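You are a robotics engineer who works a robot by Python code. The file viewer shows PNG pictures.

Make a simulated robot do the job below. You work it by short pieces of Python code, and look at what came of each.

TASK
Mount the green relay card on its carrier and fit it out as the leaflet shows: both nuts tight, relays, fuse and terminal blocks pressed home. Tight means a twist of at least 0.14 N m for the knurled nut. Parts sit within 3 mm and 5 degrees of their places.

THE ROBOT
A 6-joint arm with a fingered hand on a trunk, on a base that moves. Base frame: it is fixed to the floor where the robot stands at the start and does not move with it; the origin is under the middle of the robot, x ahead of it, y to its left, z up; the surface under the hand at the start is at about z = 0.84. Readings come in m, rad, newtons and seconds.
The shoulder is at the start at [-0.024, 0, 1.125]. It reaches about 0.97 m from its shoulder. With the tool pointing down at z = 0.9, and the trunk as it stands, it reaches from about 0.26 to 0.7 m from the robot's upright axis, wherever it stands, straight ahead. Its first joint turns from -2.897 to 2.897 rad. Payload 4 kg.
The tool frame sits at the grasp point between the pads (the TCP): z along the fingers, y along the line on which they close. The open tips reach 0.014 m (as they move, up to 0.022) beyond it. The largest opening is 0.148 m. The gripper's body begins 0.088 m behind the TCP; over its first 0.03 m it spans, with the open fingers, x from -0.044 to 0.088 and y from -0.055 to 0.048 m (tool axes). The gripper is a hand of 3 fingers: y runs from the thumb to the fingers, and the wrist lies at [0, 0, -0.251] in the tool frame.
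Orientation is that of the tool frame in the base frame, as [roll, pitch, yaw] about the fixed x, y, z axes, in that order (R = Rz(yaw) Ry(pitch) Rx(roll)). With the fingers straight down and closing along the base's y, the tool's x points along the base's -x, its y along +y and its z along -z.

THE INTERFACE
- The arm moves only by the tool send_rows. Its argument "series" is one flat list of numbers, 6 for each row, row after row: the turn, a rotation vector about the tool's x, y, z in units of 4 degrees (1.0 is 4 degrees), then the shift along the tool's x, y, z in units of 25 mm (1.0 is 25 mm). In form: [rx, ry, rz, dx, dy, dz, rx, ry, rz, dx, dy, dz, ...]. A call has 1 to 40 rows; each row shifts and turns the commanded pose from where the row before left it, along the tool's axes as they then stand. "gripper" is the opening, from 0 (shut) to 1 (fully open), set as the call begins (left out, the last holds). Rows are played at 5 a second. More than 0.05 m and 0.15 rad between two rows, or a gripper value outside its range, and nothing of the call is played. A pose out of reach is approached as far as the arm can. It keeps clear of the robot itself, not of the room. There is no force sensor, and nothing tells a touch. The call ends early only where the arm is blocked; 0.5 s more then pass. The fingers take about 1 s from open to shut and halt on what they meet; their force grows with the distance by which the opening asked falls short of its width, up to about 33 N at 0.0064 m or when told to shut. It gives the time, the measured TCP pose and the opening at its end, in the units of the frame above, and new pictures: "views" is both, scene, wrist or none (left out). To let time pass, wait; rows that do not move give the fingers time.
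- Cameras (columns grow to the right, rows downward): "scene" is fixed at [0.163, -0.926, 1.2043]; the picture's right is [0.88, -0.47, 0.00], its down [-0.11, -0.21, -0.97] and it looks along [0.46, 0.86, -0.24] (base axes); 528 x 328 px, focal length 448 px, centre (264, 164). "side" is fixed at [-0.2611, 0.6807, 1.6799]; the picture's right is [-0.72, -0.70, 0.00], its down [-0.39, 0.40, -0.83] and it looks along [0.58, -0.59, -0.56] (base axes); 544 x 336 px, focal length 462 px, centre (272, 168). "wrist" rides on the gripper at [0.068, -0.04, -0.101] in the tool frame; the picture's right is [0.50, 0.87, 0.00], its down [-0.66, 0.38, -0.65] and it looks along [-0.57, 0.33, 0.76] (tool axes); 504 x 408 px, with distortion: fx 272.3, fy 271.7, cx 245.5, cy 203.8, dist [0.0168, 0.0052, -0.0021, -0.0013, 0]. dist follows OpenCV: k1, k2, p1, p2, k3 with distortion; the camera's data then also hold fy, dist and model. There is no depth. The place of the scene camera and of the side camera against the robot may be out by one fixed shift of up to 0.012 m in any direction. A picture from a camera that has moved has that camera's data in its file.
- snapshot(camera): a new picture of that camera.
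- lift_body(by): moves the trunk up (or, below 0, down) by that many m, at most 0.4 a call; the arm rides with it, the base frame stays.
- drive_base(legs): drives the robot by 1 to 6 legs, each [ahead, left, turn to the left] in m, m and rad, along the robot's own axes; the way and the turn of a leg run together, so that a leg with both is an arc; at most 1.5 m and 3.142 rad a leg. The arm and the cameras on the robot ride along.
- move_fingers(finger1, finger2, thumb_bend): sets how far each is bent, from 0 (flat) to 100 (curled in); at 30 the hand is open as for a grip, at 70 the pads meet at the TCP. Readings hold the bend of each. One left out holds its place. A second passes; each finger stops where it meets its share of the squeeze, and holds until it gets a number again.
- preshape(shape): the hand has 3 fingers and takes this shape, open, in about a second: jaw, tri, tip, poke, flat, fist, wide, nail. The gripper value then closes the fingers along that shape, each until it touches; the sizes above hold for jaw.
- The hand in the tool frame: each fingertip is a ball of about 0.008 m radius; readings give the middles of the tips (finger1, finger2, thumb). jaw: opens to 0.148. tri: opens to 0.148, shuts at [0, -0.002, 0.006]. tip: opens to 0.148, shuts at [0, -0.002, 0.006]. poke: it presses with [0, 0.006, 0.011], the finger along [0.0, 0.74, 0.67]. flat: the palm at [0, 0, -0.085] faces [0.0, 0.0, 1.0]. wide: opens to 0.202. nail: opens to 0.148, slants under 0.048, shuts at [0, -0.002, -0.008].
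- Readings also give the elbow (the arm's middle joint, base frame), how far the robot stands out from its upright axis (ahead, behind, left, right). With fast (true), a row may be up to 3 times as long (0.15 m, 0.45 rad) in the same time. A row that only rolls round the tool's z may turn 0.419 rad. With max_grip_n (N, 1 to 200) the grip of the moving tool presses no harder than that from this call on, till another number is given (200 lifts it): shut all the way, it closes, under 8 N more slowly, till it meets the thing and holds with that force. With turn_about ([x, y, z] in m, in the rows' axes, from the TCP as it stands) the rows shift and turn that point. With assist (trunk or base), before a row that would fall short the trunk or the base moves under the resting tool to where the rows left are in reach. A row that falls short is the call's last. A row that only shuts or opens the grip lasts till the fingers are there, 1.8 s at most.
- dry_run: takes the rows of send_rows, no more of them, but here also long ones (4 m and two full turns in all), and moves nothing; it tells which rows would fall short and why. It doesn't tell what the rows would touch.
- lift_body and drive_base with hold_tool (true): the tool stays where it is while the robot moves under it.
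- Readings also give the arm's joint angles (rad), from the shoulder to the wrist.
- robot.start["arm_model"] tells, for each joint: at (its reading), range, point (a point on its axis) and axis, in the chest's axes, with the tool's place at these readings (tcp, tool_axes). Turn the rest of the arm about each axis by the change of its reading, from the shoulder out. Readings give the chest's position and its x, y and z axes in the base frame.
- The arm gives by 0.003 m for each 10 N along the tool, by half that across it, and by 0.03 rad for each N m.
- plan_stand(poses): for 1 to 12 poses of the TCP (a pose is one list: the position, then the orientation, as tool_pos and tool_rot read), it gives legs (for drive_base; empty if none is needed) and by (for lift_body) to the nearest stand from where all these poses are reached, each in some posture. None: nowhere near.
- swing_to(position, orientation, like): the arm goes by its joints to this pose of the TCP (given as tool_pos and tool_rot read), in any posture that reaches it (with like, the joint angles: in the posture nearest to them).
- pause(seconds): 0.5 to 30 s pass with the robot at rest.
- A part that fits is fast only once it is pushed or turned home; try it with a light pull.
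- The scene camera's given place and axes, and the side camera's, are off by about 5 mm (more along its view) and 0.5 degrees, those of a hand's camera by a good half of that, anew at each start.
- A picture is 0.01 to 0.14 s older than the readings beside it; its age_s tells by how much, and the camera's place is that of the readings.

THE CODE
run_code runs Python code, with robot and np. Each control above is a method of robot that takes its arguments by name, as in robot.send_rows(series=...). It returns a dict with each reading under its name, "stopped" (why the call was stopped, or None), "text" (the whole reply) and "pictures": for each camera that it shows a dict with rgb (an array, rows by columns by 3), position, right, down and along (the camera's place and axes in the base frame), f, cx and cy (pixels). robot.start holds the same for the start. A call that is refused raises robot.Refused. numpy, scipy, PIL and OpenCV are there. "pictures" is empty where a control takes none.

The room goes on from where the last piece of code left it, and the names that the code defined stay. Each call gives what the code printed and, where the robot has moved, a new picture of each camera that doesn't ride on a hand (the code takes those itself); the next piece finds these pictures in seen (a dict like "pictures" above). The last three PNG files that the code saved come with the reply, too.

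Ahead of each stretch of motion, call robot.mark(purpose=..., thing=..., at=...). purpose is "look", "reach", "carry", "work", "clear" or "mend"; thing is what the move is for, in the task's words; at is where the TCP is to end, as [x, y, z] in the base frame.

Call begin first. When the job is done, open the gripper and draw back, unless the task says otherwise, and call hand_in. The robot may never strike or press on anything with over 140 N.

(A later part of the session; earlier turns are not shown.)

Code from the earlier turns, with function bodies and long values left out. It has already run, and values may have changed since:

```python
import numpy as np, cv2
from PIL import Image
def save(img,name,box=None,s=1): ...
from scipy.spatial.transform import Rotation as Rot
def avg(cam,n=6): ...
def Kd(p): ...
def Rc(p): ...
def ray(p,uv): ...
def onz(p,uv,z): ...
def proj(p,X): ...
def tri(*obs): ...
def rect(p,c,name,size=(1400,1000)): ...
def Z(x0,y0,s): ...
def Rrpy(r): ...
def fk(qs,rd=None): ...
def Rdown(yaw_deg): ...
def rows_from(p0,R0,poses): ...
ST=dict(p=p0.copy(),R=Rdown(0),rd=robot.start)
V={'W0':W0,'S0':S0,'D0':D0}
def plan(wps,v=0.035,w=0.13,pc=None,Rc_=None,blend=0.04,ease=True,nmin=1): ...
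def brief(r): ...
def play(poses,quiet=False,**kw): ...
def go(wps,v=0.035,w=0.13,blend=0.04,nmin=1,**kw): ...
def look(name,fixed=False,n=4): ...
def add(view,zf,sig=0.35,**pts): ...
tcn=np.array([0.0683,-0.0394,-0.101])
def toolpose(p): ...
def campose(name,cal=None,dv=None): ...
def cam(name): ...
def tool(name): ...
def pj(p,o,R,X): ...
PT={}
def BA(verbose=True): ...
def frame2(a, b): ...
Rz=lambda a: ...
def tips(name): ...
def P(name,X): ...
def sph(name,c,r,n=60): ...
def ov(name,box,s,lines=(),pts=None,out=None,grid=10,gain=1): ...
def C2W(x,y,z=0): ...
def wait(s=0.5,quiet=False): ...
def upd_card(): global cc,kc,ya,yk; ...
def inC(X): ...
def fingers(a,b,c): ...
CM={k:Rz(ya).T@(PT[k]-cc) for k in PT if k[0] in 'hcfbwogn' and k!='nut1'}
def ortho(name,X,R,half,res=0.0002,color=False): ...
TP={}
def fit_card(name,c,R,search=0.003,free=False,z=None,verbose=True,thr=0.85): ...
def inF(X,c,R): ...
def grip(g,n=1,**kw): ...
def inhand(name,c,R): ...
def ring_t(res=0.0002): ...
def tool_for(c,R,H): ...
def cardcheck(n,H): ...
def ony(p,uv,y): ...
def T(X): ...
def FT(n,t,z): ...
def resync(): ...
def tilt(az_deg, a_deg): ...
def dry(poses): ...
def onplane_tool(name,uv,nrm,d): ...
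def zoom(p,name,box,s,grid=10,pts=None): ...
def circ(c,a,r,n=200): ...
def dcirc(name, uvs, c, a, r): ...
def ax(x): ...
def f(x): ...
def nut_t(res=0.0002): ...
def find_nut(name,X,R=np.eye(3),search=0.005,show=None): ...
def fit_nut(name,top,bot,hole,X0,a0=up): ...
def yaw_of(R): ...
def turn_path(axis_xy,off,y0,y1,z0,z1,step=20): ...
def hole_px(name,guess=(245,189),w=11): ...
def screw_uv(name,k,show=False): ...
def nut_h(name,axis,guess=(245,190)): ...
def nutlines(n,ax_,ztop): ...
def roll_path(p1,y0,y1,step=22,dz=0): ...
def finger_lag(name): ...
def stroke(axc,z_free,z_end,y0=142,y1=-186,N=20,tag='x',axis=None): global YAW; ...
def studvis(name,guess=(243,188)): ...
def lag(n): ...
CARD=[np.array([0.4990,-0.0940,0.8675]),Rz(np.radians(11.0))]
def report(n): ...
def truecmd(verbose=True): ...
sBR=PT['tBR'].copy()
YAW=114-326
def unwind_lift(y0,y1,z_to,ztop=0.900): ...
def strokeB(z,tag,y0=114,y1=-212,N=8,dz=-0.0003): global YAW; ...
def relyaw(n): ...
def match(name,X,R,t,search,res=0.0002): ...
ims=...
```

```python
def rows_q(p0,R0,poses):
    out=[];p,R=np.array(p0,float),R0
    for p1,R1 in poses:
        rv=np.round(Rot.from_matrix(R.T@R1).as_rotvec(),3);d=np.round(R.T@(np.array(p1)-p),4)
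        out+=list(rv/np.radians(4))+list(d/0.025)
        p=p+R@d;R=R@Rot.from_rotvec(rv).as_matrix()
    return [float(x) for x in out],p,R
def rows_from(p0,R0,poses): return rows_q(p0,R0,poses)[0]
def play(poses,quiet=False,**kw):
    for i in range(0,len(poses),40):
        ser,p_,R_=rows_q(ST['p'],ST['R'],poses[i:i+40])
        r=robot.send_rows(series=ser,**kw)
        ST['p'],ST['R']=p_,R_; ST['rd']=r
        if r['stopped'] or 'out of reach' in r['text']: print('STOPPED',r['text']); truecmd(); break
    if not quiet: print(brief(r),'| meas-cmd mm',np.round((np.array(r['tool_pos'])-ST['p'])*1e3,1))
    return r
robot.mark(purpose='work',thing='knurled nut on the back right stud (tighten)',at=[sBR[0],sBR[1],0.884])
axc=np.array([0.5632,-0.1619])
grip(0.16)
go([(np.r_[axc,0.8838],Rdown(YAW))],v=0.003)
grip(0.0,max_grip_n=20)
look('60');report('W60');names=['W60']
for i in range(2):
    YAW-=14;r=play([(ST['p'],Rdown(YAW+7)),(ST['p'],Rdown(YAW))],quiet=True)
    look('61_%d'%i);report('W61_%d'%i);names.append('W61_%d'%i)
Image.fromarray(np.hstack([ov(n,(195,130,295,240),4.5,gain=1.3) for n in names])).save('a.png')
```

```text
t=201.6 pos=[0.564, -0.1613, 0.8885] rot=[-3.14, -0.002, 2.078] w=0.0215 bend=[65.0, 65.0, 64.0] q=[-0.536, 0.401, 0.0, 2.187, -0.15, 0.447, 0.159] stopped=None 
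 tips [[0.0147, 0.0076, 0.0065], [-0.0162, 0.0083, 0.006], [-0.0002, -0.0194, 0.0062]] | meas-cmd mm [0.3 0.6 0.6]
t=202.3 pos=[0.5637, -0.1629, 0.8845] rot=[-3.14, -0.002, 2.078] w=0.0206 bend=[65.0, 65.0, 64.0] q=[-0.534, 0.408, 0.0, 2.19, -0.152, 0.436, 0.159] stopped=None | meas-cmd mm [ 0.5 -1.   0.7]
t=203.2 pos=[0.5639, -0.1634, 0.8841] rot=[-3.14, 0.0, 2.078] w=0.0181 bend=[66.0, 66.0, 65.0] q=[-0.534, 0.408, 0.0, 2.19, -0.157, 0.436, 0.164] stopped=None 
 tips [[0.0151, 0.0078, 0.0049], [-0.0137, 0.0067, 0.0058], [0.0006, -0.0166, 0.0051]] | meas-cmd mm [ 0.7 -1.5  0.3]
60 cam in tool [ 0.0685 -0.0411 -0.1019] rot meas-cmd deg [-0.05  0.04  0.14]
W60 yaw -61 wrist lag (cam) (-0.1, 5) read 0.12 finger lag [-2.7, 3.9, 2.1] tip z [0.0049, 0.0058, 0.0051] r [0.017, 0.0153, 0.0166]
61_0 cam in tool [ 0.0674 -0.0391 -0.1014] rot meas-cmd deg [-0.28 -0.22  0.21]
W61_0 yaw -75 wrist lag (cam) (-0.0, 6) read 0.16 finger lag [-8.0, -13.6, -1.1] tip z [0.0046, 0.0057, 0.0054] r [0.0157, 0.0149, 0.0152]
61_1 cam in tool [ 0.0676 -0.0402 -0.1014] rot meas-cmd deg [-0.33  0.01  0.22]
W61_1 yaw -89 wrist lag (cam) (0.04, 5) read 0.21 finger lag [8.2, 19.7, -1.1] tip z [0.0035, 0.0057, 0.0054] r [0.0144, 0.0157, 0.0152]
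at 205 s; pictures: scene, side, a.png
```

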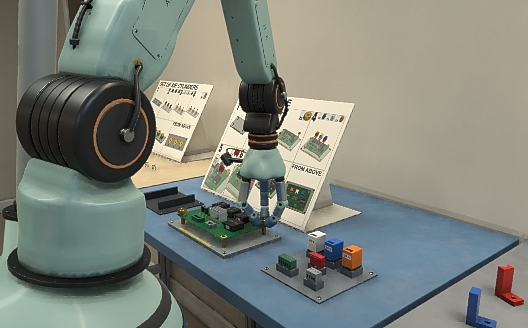

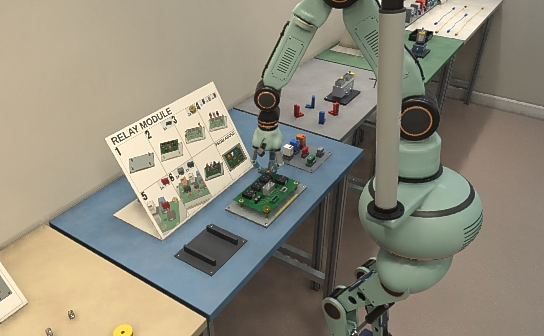

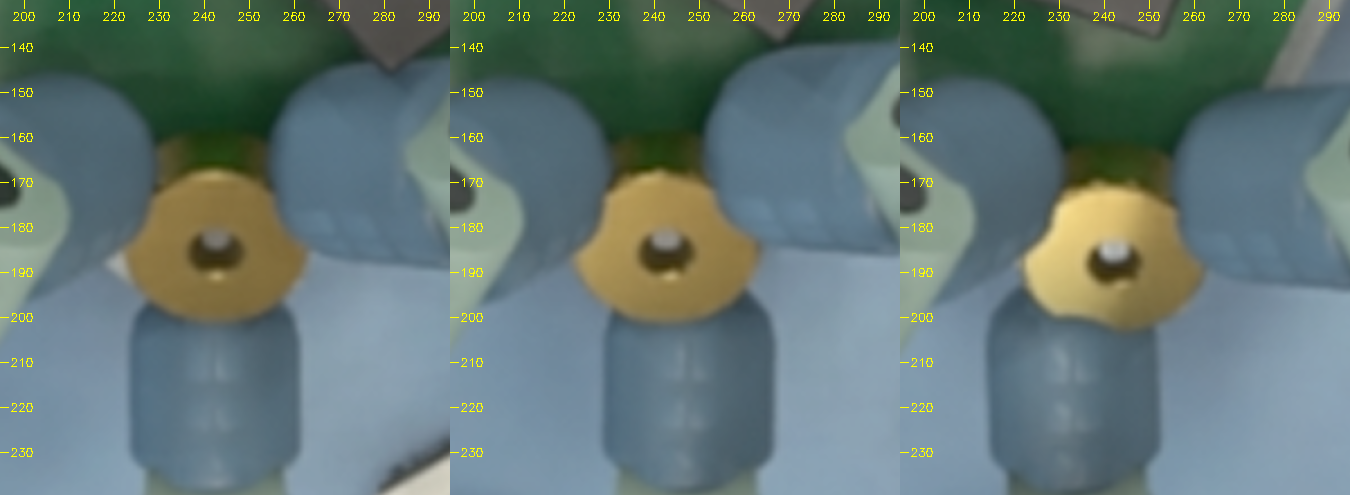

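```python
def unwrap(name,guess=(242,186)):
    # nut's side and rim, unrolled against azimuth in the table frame
    uv=np.array(guess,float);zt_=0.8797
    c0=onz(cam(name),uv,zt_)
    t,Rt=tool(name);azc=np.degrees(np.arctan2(*(Rt@tcn)[[1,0]]))
    az=np.radians(azc+np.linspace(-60,60,600));rows=[]
    for h_ in np.linspace(-0.003,0.008,66):
        rr_=0.0102+min(h_,0);zz=zt_-max(h_,0)
        rows.append(P(name,np.c_[c0[0]+rr_*np.cos(az),c0[1]+rr_*np.sin(az),np.full(600,zz)]))
    uvs=np.float32(rows);im=cv2.remap(V[name]['rgb'].astype(np.float32),uvs[...,0],uvs[...,1],cv2.INTER_CUBIC)
    g=im.mean(2);g=g-cv2.GaussianBlur(g,(0,0),sigmaX=45,sigmaY=0.1)
    out=np.uint8(np.clip(128+g*9,0,255));out=cv2.resize(out,None,fx=2,fy=2)
    cv2.putText(out,'%s cam az %.0f'%(name,azc),(5,120),0,0.6,255,2);return out
Image.fromarray(np.vstack([unwrap('W60',(242.3,185.4)),unwrap('W61_0',(242.5,185.6)),unwrap('W61_1',(242.0,187.8)),unwrap('W41',(243.5,187.2)),unwrap('W42_0',(244.6,186.6)),unwrap('W42_1',(243.4,187.6)),unwrap('W43',(244,187.7))])).save('a.png')
Image.fromarray(np.hstack([ov(n,(228,172,256,200),11,gain=1.3,grid=5) for n in ('W60','W61_1','W42_0','W43')])).save('b.png')
```

```text
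at 205 s; pictures: a.png, b.png
```

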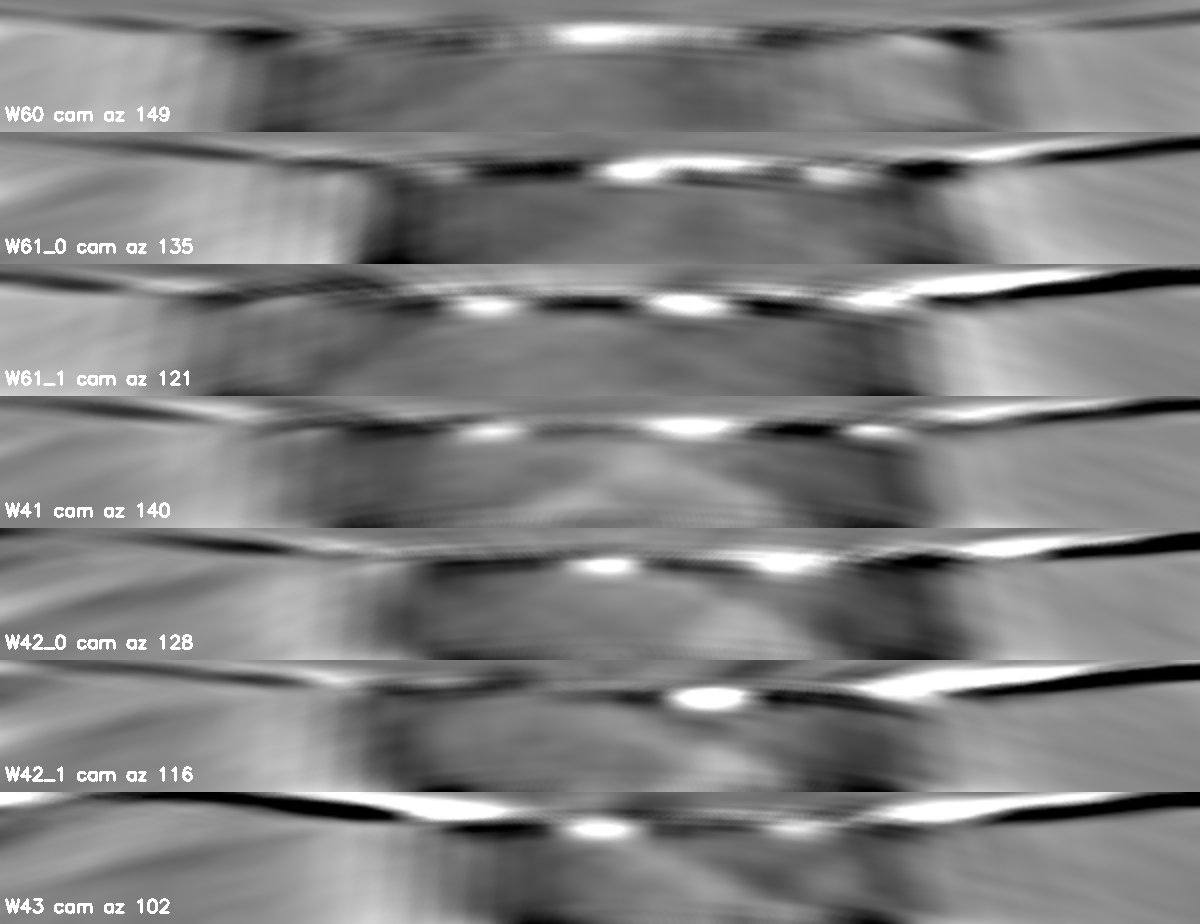

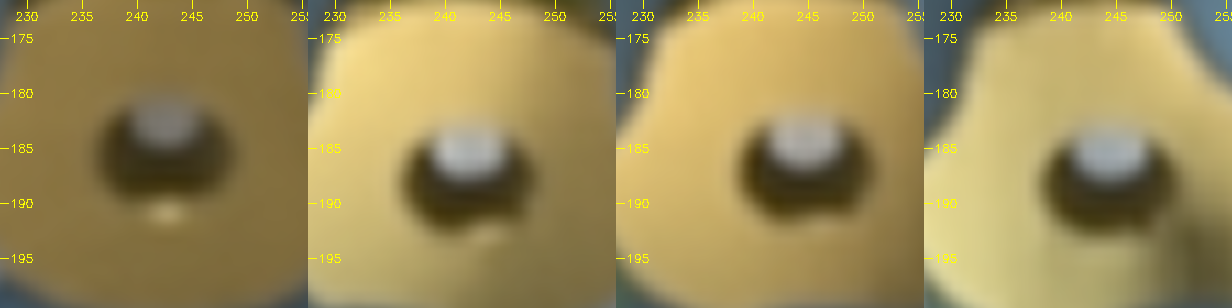

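```python
robot.mark(purpose="work",thing="knurled nut (back right)",at=[0.5632,-0.1619,0.8838])
p0=ST['p'].copy()
r=play([(p0,Rdown(-96)),(p0,Rdown(-103)),(p0,Rdown(-107))]);YAW=-107
look('61_2',n=8);report('W61_2')
ims=[]
for n_ in ['W61_0','W61_1','W61_2']:
    h=hole_px(n_,(244,186));print(n_,h,studvis(n_,h))
    ims.append(unwrap(n_,h))
Image.fromarray(np.vstack(ims)).save('a.png')
Image.fromarray(np.hstack([ov(n_,(200,135,290,225),6,gain=1.3) for n_ in ['W61_1','W61_2']])).save('b.png')
```

```text
t=206.0 pos=[0.5624, -0.1626, 0.8838] rot=[-3.14, 0.002, 1.269] w=0.0172 bend=[66.0, 67.0, 65.0] q=[-0.538, 0.408, 0.0, 2.192, -0.161, 0.436, 0.981] stopped=None | meas-cmd mm [-0.8 -0.7 -0. ]
61_2 cam in tool [ 0.0671 -0.0395 -0.102 ] rot meas-cmd deg [-0.2   0.09 -0.18]
W61_2 yaw -107 wrist lag (cam) (-0.34, 5) read -0.23 finger lag [-6.3, 9.8, -1.2] tip z [0.0048, 0.005, 0.0045] r [0.0162, 0.0136, 0.0139]
W61_0 [242.503  186.5706] 12.4
W61_1 [242.3288 188.9735] 17.2
W61_2 [247.8562 187.7291] 8.72
at 206 s; pictures: scene, side, a.png, b.png
```

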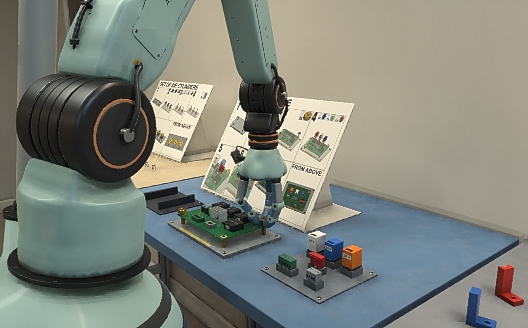

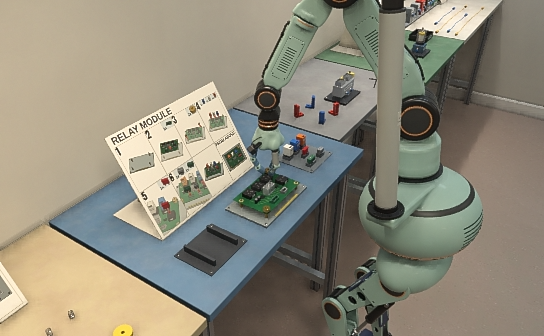

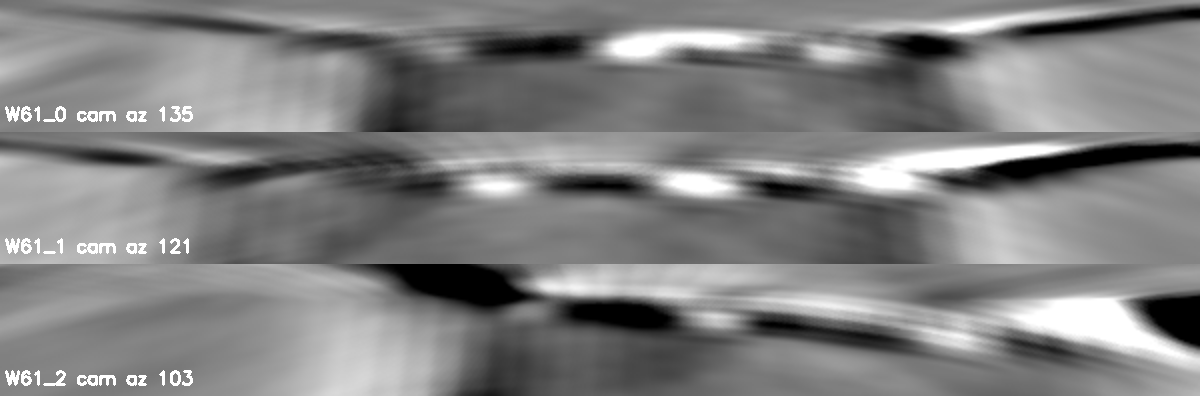

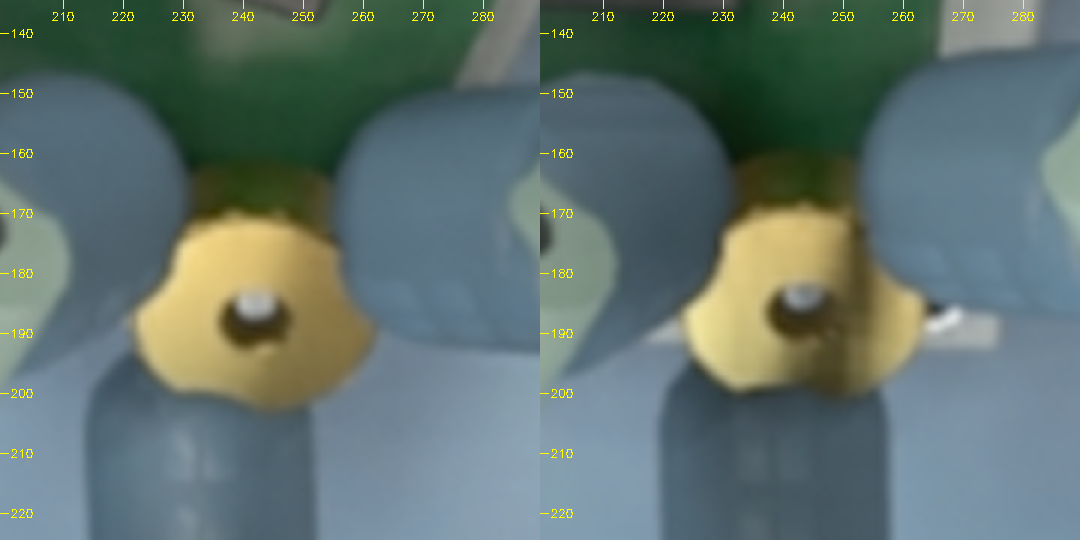

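```python
r=play([(p0,Rdown(-113)),(p0,Rdown(-117))]);YAW=-117
look('61_3',n=8);report('W61_3')
Image.fromarray(np.hstack([ov(n_,(220,160,270,210),10,gain=1.3) for n_ in ['W61_1','W61_2','W61_3']])).save('b.png')
print([k for k in V.keys() if k.startswith('W')][-60:])
```

```text
t=206.9 pos=[0.5615, -0.1638, 0.8839] rot=[-3.138, 0.005, 1.097] w=0.0173 bend=[66.0, 68.0, 66.0] q=[-0.538, 0.408, 0.0, 2.194, -0.161, 0.438, 1.152] stopped=None | meas-cmd mm [-1.7 -1.9  0.1]
61_3 cam in tool [ 0.0671 -0.0392 -0.1011] rot meas-cmd deg [-0.17  0.2   0.05]
W61_3 yaw -117 wrist lag (cam) (-0.23, 5) read -0.04 finger lag [-7.1, -2.4, -1.2] tip z [0.0049, 0.0052, 0.0045] r [0.016, 0.0136, 0.0139]
['W14', 'W15', 'W16', 'W17', 'W18', 'W19', 'W20', 'W21', 'W22', 'W23', 'W24', 'W25', 'W26', 'W27', 'W28', 'W29', 'W30', 'W31', 'W32', 'W33', 'W34', 'W35a', 'W35b', 'W36a', 'W36b', 'W37a', 'W37b', 'W38a', 'W38b', 'W39', 'W40', 'W41', 'W42_0', 'W42_1', 'W43', 'W44', 'W45', 'W46', 'W47', 'W48', 'W49', 'W50', 'W51', 'W52', 'W53', 'W54', 'W55', 'W56a', 'W56b', 'W57a', 'W57b', 'W58a', 'W58b', 'W59a', 'W59b', 'W60', 'W61_0', 'W61_1', 'W61_2', 'W61_3']
at 207 s; pictures: scene, side, b.png
```

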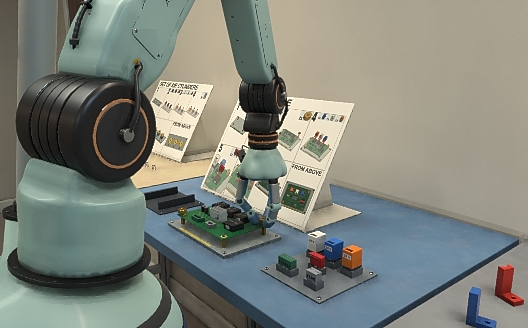

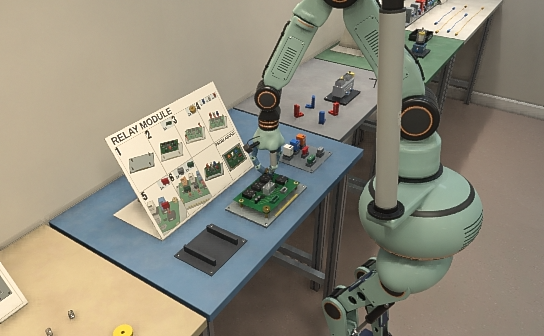

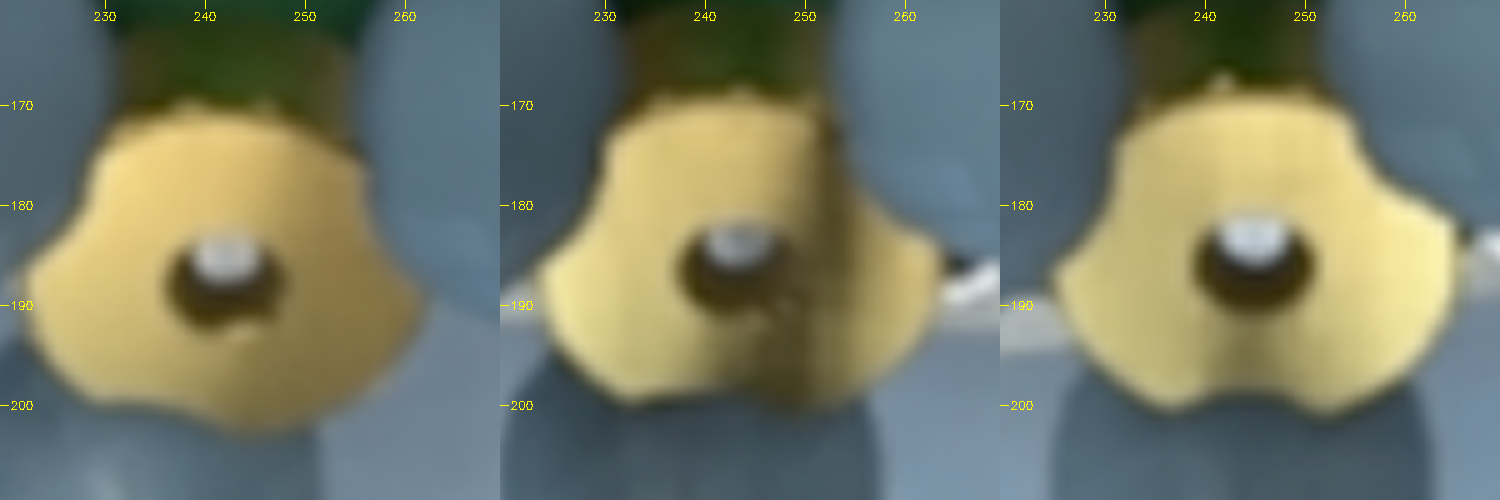

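```python
r=play([(p0,Rdown(-117)),(p0,Rdown(-122)),(p0,Rdown(-127))],gripper=0.0,max_grip_n=33);YAW=-127
look('61_4',n=8);report('W61_4')
Image.fromarray(np.hstack([ov(n_,(220,160,270,210),10,gain=1.3) for n_ in ['W61_2','W61_3','W61_4']])).save('b.png')
for n_ in ['W60','W61_0','W61_1','W61_2','W61_3','W61_4','W41','W42_0','W42_1']:
    rd=V[n_]['rd'];print(n_,rd['tool_pos'],rd['tool_rot'],[k for k in rd if 'joint' in k] and rd[[k for k in rd if 'joint' in k][0]])
```

```text
t=208.0 pos=[0.561, -0.1634, 0.8837] rot=[-3.14, 0.002, 0.927] w=0.0175 bend=[66.0, 68.0, 66.0] q=[-0.538, 0.408, 0.0, 2.197, -0.157, 0.433, 1.321] stopped=None | meas-cmd mm [-2.2 -1.5 -0.1]
61_4 cam in tool [ 0.0679 -0.0403 -0.1014] rot meas-cmd deg [-0.04  0.18  0.06]
W61_4 yaw -127 wrist lag (cam) (-0.0, 3) read 0.1 finger lag [-7.1, -2.4, -0.5] tip z [0.0049, 0.0052, 0.0042] r [0.016, 0.0136, 0.0125]
W60 [0.5639, -0.1634, 0.8841] [-3.14, 0.0, 2.078] [-0.534, 0.408, 0.0, 2.19, -0.157, 0.436, 0.164]
W61_0 [0.5633, -0.1638, 0.8833] [3.14, 0.002, 1.835] [-0.536, 0.408, 0.0, 2.194, -0.168, 0.433, 0.421]
W61_1 [0.5626, -0.1624, 0.8837] [3.14, 0.004, 1.592] [-0.539, 0.41, 0.0, 2.192, -0.169, 0.436, 0.668]
W61_2 [0.5624, -0.1626, 0.8838] [-3.14, 0.002, 1.269] [-0.538, 0.408, 0.0, 2.192, -0.161, 0.436, 0.981]
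W61_3 [0.5615, -0.1638, 0.8839] [-3.138, 0.005, 1.097] [-0.538, 0.408, 0.0, 2.194, -0.161, 0.438, 1.152]
W61_4 [0.561, -0.1634, 0.8837] [-3.14, 0.002, 0.927] [-0.538, 0.408, 0.0, 2.197, -0.157, 0.433, 1.321]
W41 [0.4333, -0.0265, 0.8838] [-3.135, 0.004, 1.925] [-1.016, 0.452, 0.0, 2.176, -0.251, 0.464, 0.885]
W42_0 [0.433, -0.0259, 0.8837] [-3.137, 0.004, 1.724] [-1.014, 0.452, 0.0, 2.178, -0.251, 0.459, 1.084]
W42_1 [0.4329, -0.0253, 0.8846] [-3.14, 0.005, 1.507] [-1.018, 0.454, 0.0, 2.175, -0.26, 0.464, 1.312]
at 208 s; pictures: scene, side, b.png
```

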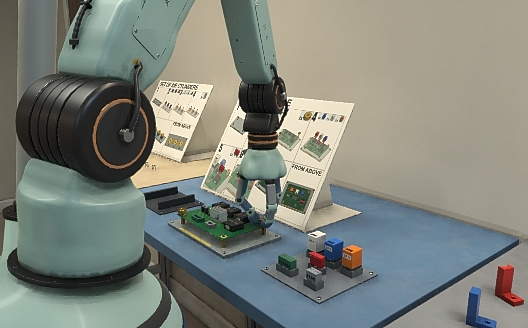

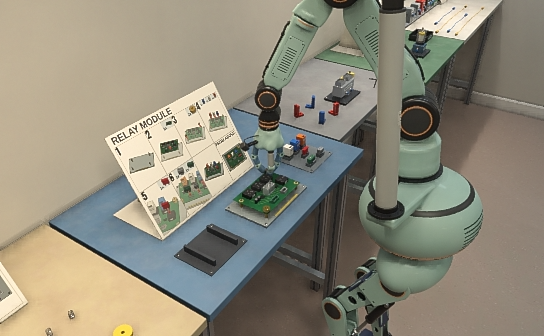

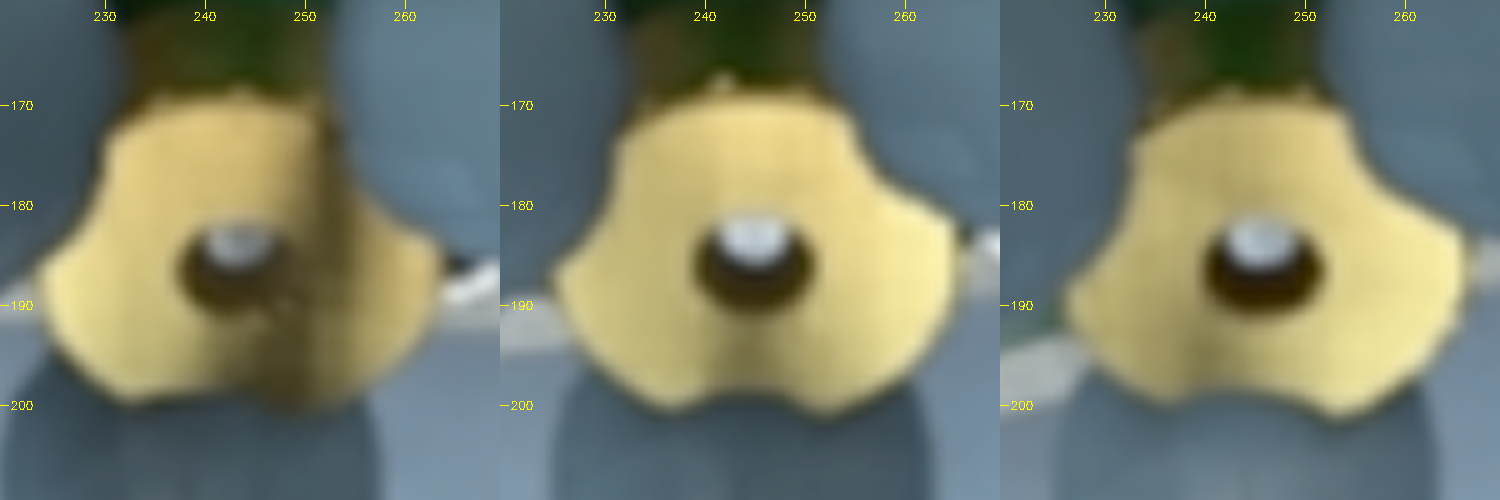

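```python
r=play([(p0,Rdown(-132)),(p0,Rdown(-137))]);YAW=-137
look('61_5',n=8);report('W61_5')
Image.fromarray(np.hstack([ov(n_,(220,160,270,210),10,gain=1.3) for n_ in ['W61_3','W61_4','W61_5']])).save('b.png')
```

```text
t=208.8 pos=[0.5666, -0.153, 0.8826] rot=[3.14, -0.005, 0.75] w=0.0155 bend=[71.0, 75.0, 67.0] q=[-0.548, 0.414, 0.0, 2.178, -0.159, 0.435, 1.51] stopped=None | meas-cmd mm [ 3.4  8.9 -1.2]
61_5 cam in tool [ 0.0669 -0.0386 -0.1034] rot meas-cmd deg [ 0.12 -0.34 -0.03]
W61_5 yaw -137 wrist lag (cam) (0.02, 5) read -0.06 finger lag [14.5, 82.7, -2.3] tip z [0.0015, -0.002, 0.0009] r [0.0074, 0.0132, 0.0076]
at 209 s; pictures: scene, side, b.png
```

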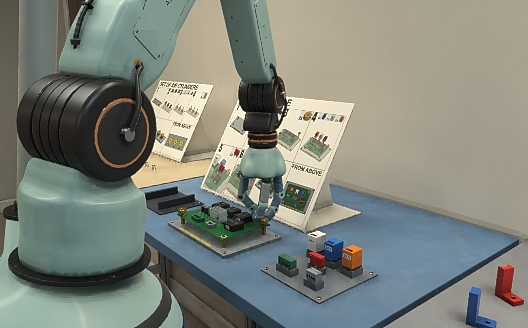

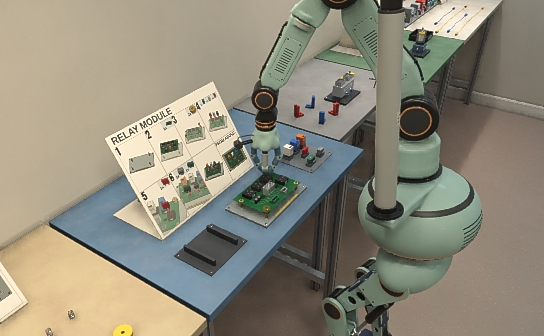

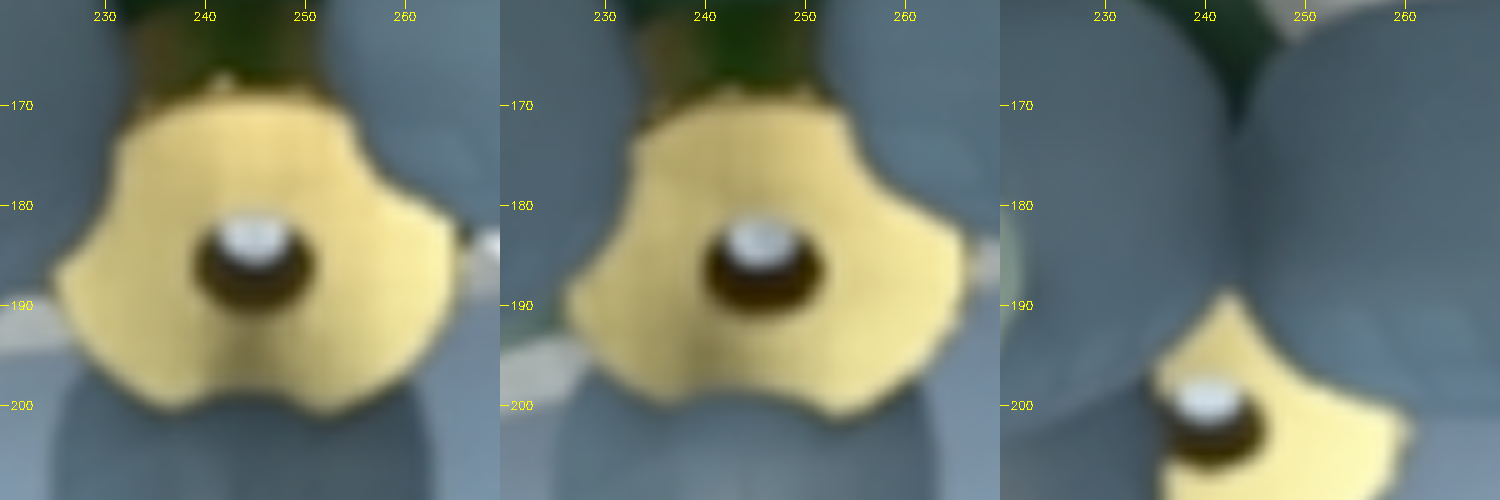

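```python
print(V['W61_4']['rd']['text']);print();print(V['W61_5']['rd']['text'])
look('61_6',True,n=6)
Image.fromarray(np.hstack([ov(n_,(150,100,350,280),4,gain=1.3) for n_ in ['W61_4','W61_6']])).save('a.png')
zoom(V['S61_6'],'b.png',(210,170,310,260),9)
zoom(V['D61_6'],'c.png',(225,130,315,220),9)
```

```text
time: 208.0
tool_pos: [0.561, -0.1634, 0.8837]
tool_rot: [-3.14, 0.002, 0.927]
grip_width: 0.0175
shape: jaw
bend: [66.0, 68.0, 66.0]
fingertips: [[0.0147, 0.0062, 0.0049], [-0.0115, 0.0073, 0.0052], [-0.0001, -0.0125, 0.0042]]
joint angles: [-0.538, 0.408, 0.0, 2.197, -0.157, 0.433, 1.321]
elbow: [0.4194, -0.268, 1.432]
joints allow a turn about the tool's z of: [1.571, -4.363]
trunk travel left (down, up): [-0.275, 0.042]
robot x, y, heading: [0.2464, -0.3629, -0.0]
stands out: [0.377, 0.277, 0.353, 0.26]
chest position: [0.1906, -0.3638, 1.1319]
chest axes: [[0.9916, 0.0001, -0.1297], [0.0, 1.0, 0.0002], [0.1297, -0.0002, 0.9916]]

time: 208.8
tool_pos: [0.5666, -0.153, 0.8826]
tool_rot: [3.14, -0.005, 0.75]
grip_width: 0.0155
shape: jaw
bend: [71.0, 75.0, 67.0]
fingertips: [[0.0053, 0.0052, 0.0015], [-0.008, -0.0105, -0.002], [-0.0003, -0.0076, 0.0009]]
joint angles: [-0.548, 0.414, 0.0, 2.178, -0.159, 0.435, 1.51]
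elbow: [0.42, -0.2642, 1.4319]
joints allow a turn about the tool's z of: [1.396, -4.538]
trunk travel left (down, up): [-0.275, 0.042]
robot x, y, heading: [0.2466, -0.3626, -0.0]
stands out: [0.38, 0.276, 0.356, 0.26]
chest position: [0.1916, -0.3631, 1.1309]
chest axes: [[0.9915, 0.0001, -0.1303], [-0.0003, 1.0, -0.0018], [0.1303, 0.0018, 0.9915]]
61_6 cam in tool [ 0.0669 -0.0386 -0.1034] rot meas-cmd deg [ 0.12 -0.34 -0.03]
at 209 s; pictures: a.png, b.png, c.png
```

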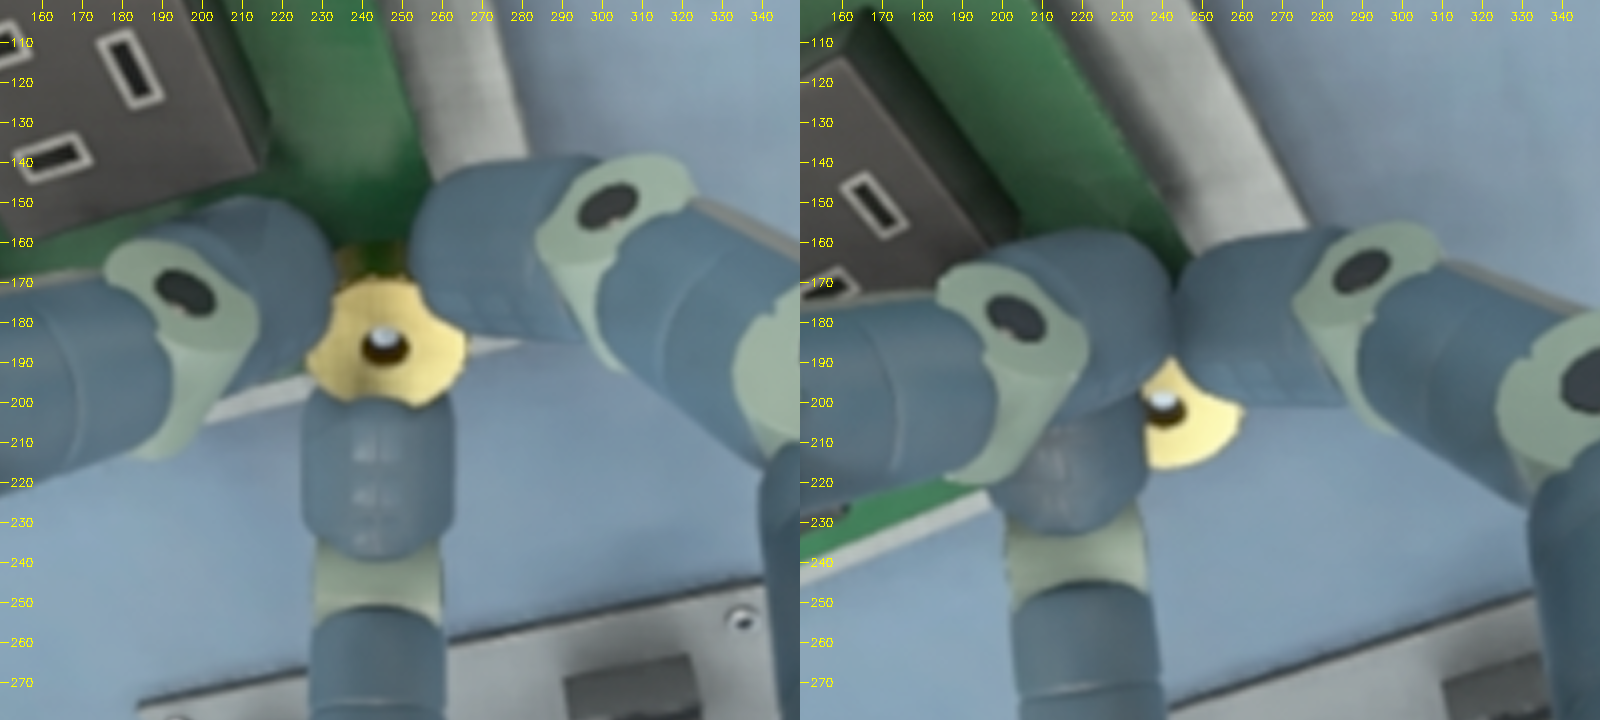

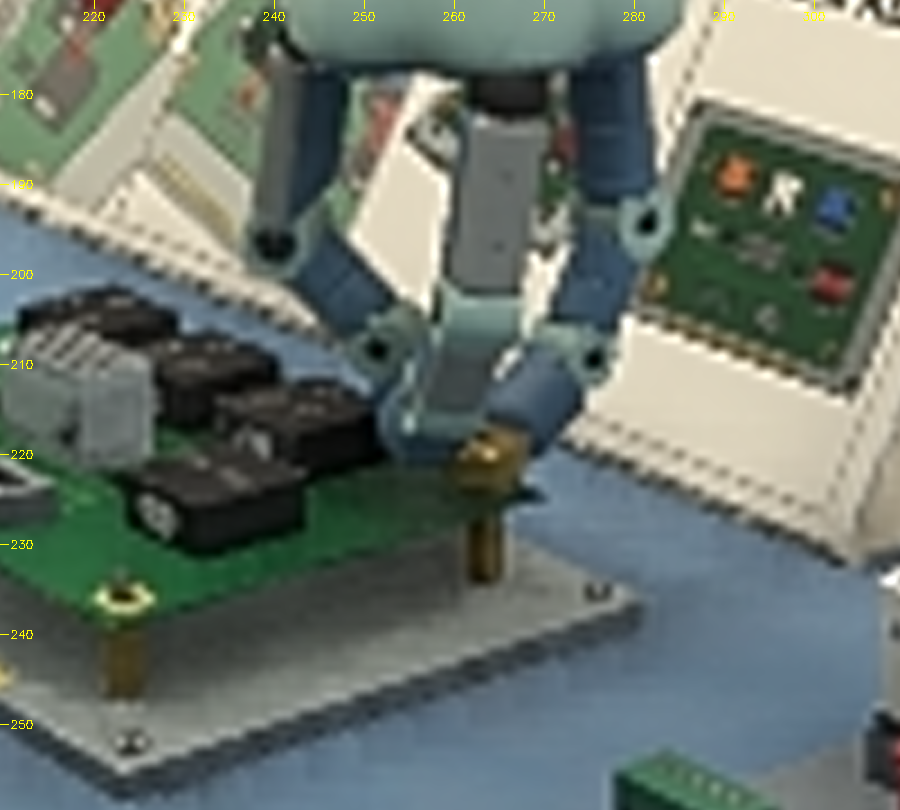

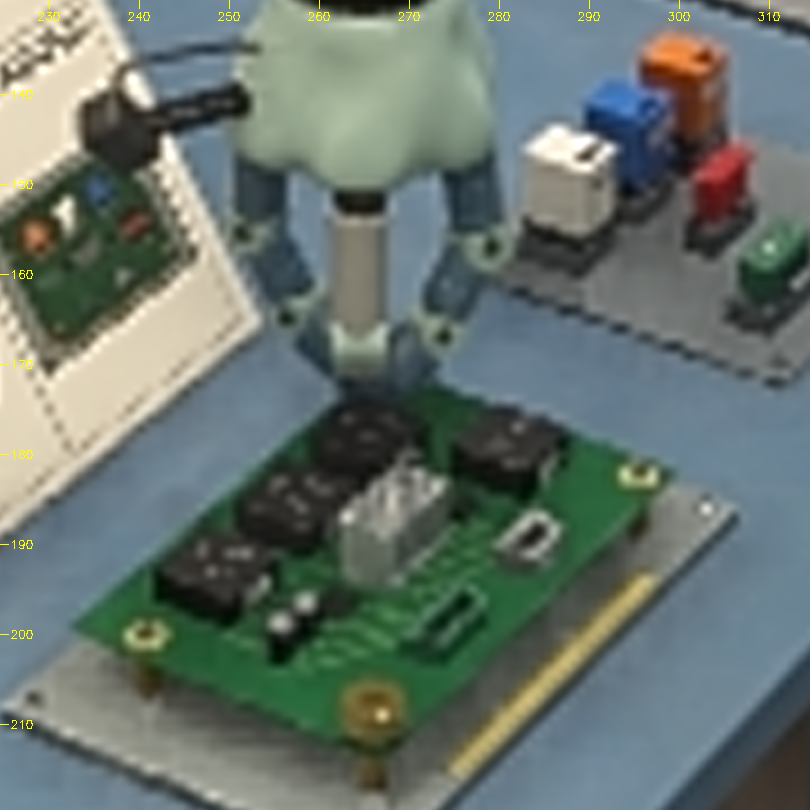

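```python
names=['W38b','W39','W40','W41','W42_0','W42_1','W56b','W57b','W58b','W59b','W60','W61_3']
ims=[ov(n_,(224,170,264,204),8,gain=1.1) for n_ in names]
Image.fromarray(np.vstack([np.hstack(ims[:4]),np.hstack(ims[4:8]),np.hstack(ims[8:])])).save('a.png')
for n_ in names: print(n_,round(yaw_of(tool(n_)[1]),1),np.round(tool(n_)[0],4))
```

```text
W38b 174.1 [ 0.4383 -0.0203  0.886 ]
W39 173.9 [ 0.4474 -0.0192  0.885 ]
W40 -69.7 [ 0.4334 -0.0258  0.8845]
W41 -69.8 [ 0.4326 -0.0262  0.8839]
W42_0 -81.3 [ 0.433  -0.0265  0.8836]
W42_1 -93.6 [ 0.4326 -0.0255  0.884 ]
W56b 148.0 [ 0.5625 -0.1625  0.889 ]
W57b 148.0 [ 0.5635 -0.162   0.8885]
W58b 148.1 [ 0.5632 -0.1619  0.8879]
W59b -61.0 [ 0.5632 -0.1617  0.8885]
W60 -60.9 [ 0.5637 -0.1633  0.8848]
W61_3 -117.0 [ 0.5613 -0.1638  0.8843]
at 209 s; pictures: a.png
```

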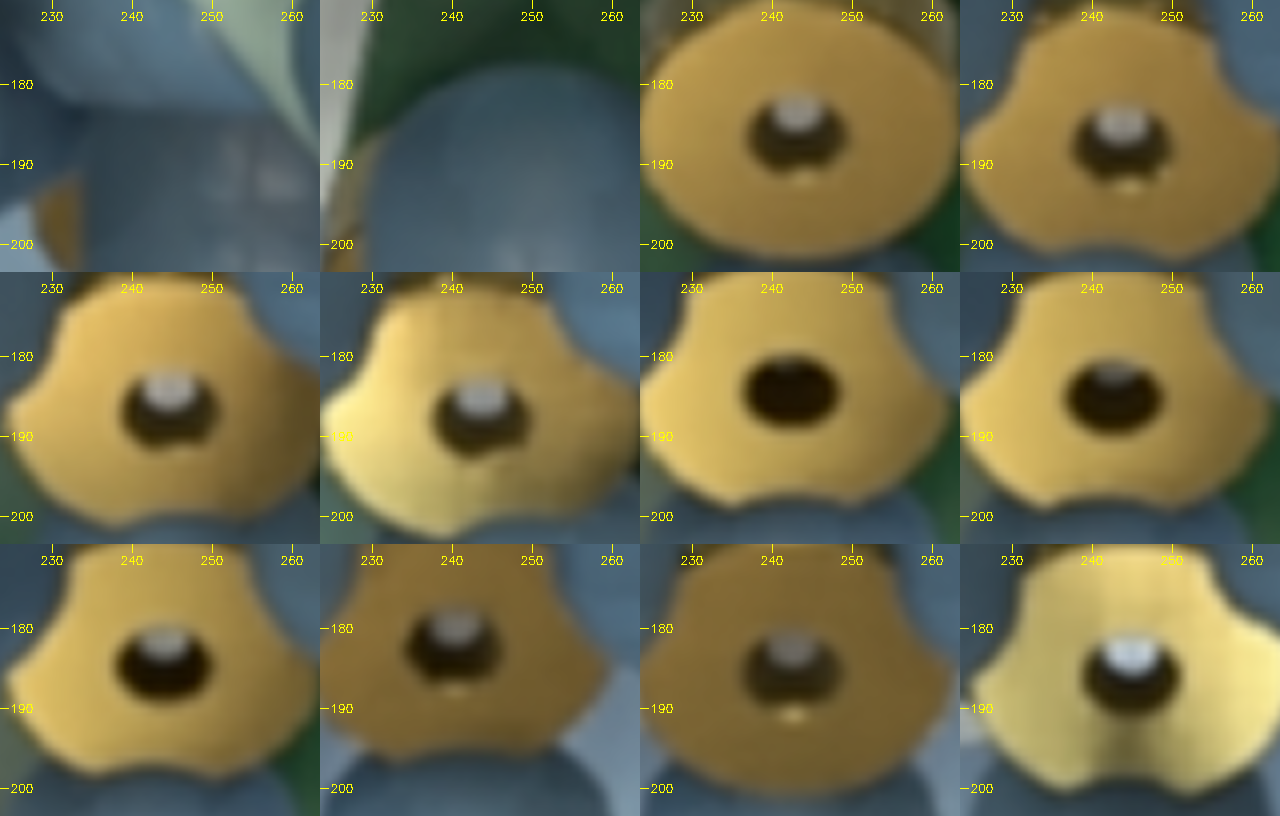

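```python
robot.mark(purpose="mend",thing="knurled nut (back right)",at=[0.5632,-0.1619,0.8835])
r=play([(np.r_[axc+[0.001,0.003],0.888],Rdown(-137)),(np.r_[axc+[0.001,0.002],0.895],Rdown(-137)),(np.r_[axc,0.902],Rdown(-137))],max_grip_n=5)
print(r['fingertips'])
r=play([(np.r_[axc,0.902],Rdown(a_)) for a_ in (-129,-110,-90,-72,-64)],gripper=0.165);YAW=-64
print(r['fingertips'])
look('62',n=6)
h=hole_px('W62',(243,172));print(h,onz(cam('W62'),h,0.8797))
Image.fromarray(ov('W62',(150,90,350,270),5,gain=1.3)).save('a.png')
```

```text
t=209.9 pos=[0.5632, -0.1612, 0.903] rot=[3.14, 0.001, 0.75] w=0.0063 bend=[70.0, 71.0, 68.0] q=[-0.543, 0.365, 0.0, 2.189, -0.15, 0.483, 1.492] stopped=None | meas-cmd mm [-0.   0.7  1. ]
[[0.0069, 0.0045, 0.0047], [-0.0088, -0.0005, 0.0034], [0.0002, -0.0088, 0.0054]]
t=211.4 pos=[0.5635, -0.1622, 0.9025] rot=[-3.141, -0.002, 2.029] w=0.0245 bend=[64.0, 64.0, 63.0] q=[-0.541, 0.365, 0.0, 2.187, -0.14, 0.483, 0.204] stopped=None | meas-cmd mm [ 0.3 -0.3  0.5]
[[0.0171, 0.0107, 0.0058], [-0.0169, 0.0097, 0.0061], [0.0003, -0.0206, 0.0056]]
62 cam in tool [ 0.069  -0.0399 -0.1025] rot meas-cmd deg [0.06 0.08 0.22]
[240.8426 168.3789] [ 0.5635 -0.1639  0.8797]
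at 211 s; pictures: scene, side, a.png
```

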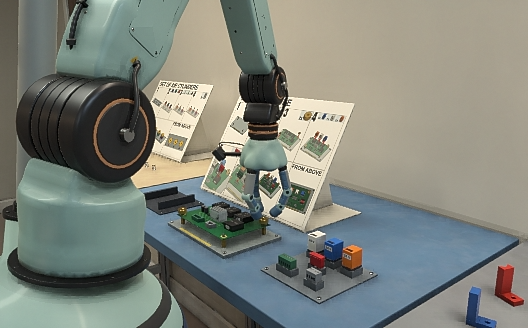

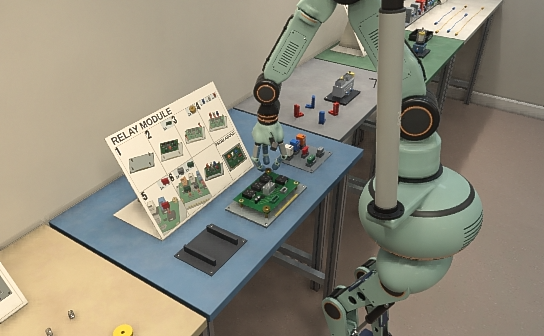

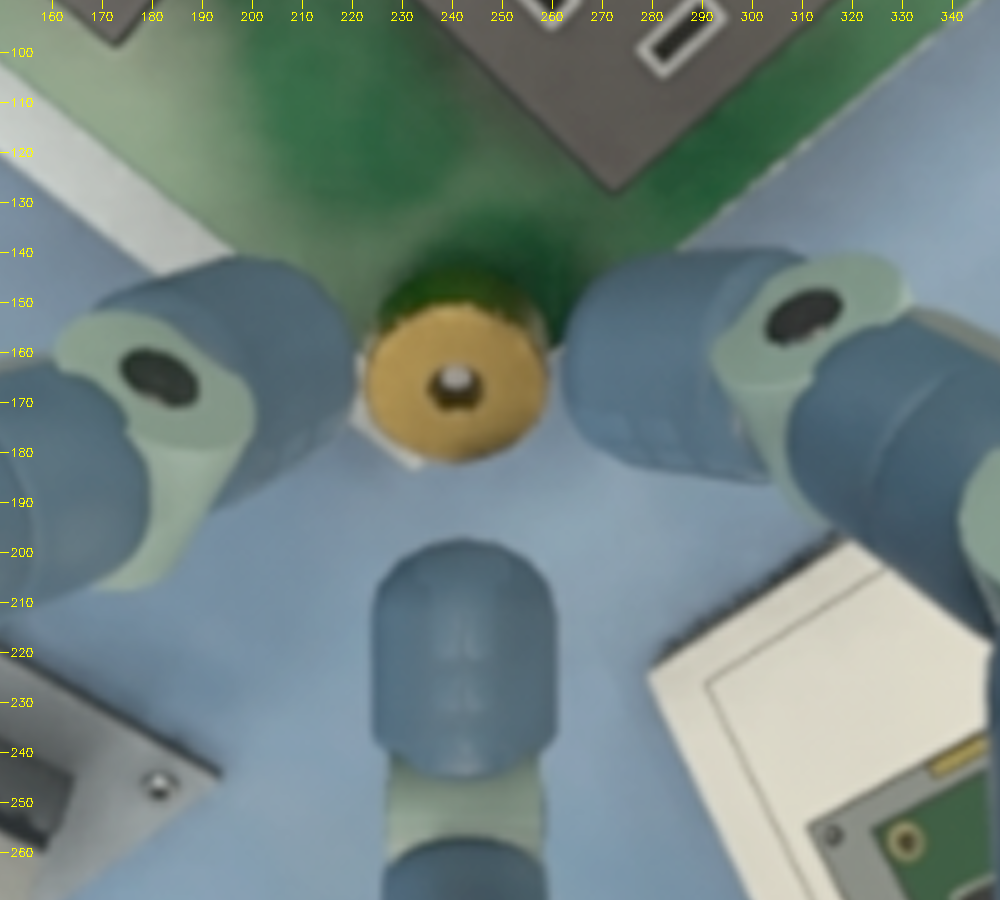

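```python
axc=np.array([0.5629,-0.1630])
robot.mark(purpose="work",thing="knurled nut (back right)",at=[0.5629,-0.1630,0.8838])
p0=np.r_[axc,0.8838]
r=play([(np.r_[axc,z_],Rdown(-64)) for z_ in (0.896,0.888,0.8838)])
grip(0.0,max_grip_n=26)
look('63_0',n=8);report('W63_0')
r=play([(p0,Rdown(-69)),(p0,Rdown(-74))]);YAW=-74
look('63_1',n=8);report('W63_1')
Image.fromarray(np.hstack([ov(n_,(220,160,270,210),12,gain=1.4) for n_ in ['W63_0','W63_1']])).save('b.png')
```

```text
t=212.4 pos=[0.5625, -0.1622, 0.8848] rot=[-3.139, -0.001, 2.025] w=0.0246 bend=[64.0, 64.0, 63.0] q=[-0.536, 0.408, 0.0, 2.192, -0.152, 0.435, 0.216] stopped=None | meas-cmd mm [-0.4  0.8  1. ]
t=213.1 pos=[0.5625, -0.1625, 0.8857] rot=[-3.139, -0.003, 2.025] w=0.0143 bend=[65.0, 65.0, 66.0] q=[-0.536, 0.407, 0.0, 2.192, -0.15, 0.436, 0.215] stopped=None 
 tips [[0.0129, 0.0079, 0.0061], [-0.0142, 0.0074, 0.0057], [0.0009, -0.0159, 0.0063]] | meas-cmd mm [-0.4  0.5  1.9]
63_0 cam in tool [ 0.068  -0.0401 -0.1008] rot meas-cmd deg [0.1  0.1  0.04]
W63_0 yaw -64 wrist lag (cam) (-0.23, 5) read 0.02 finger lag [1.5, 2.5, 3.2] tip z [0.0061, 0.0057, 0.0063] r [0.0151, 0.016, 0.0159]
t=213.9 pos=[0.563, -0.1632, 0.8846] rot=[3.141, -0.002, 1.851] w=0.017 bend=[67.0, 67.0, 65.0] q=[-0.536, 0.408, 0.0, 2.196, -0.155, 0.431, 0.391] stopped=None | meas-cmd mm [ 0.1 -0.2  0.8]
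63_1 cam in tool [ 0.0684 -0.0409 -0.1004] rot meas-cmd deg [0.15 0.06 0.1 ]
W63_1 yaw -74 wrist lag (cam) (0.09, 6) read 0.12 finger lag [-10.2, -9.4, 2.1] tip z [0.0045, 0.0052, 0.005] r [0.0148, 0.0137, 0.0139]
at 214 s; pictures: scene, side, b.png
```

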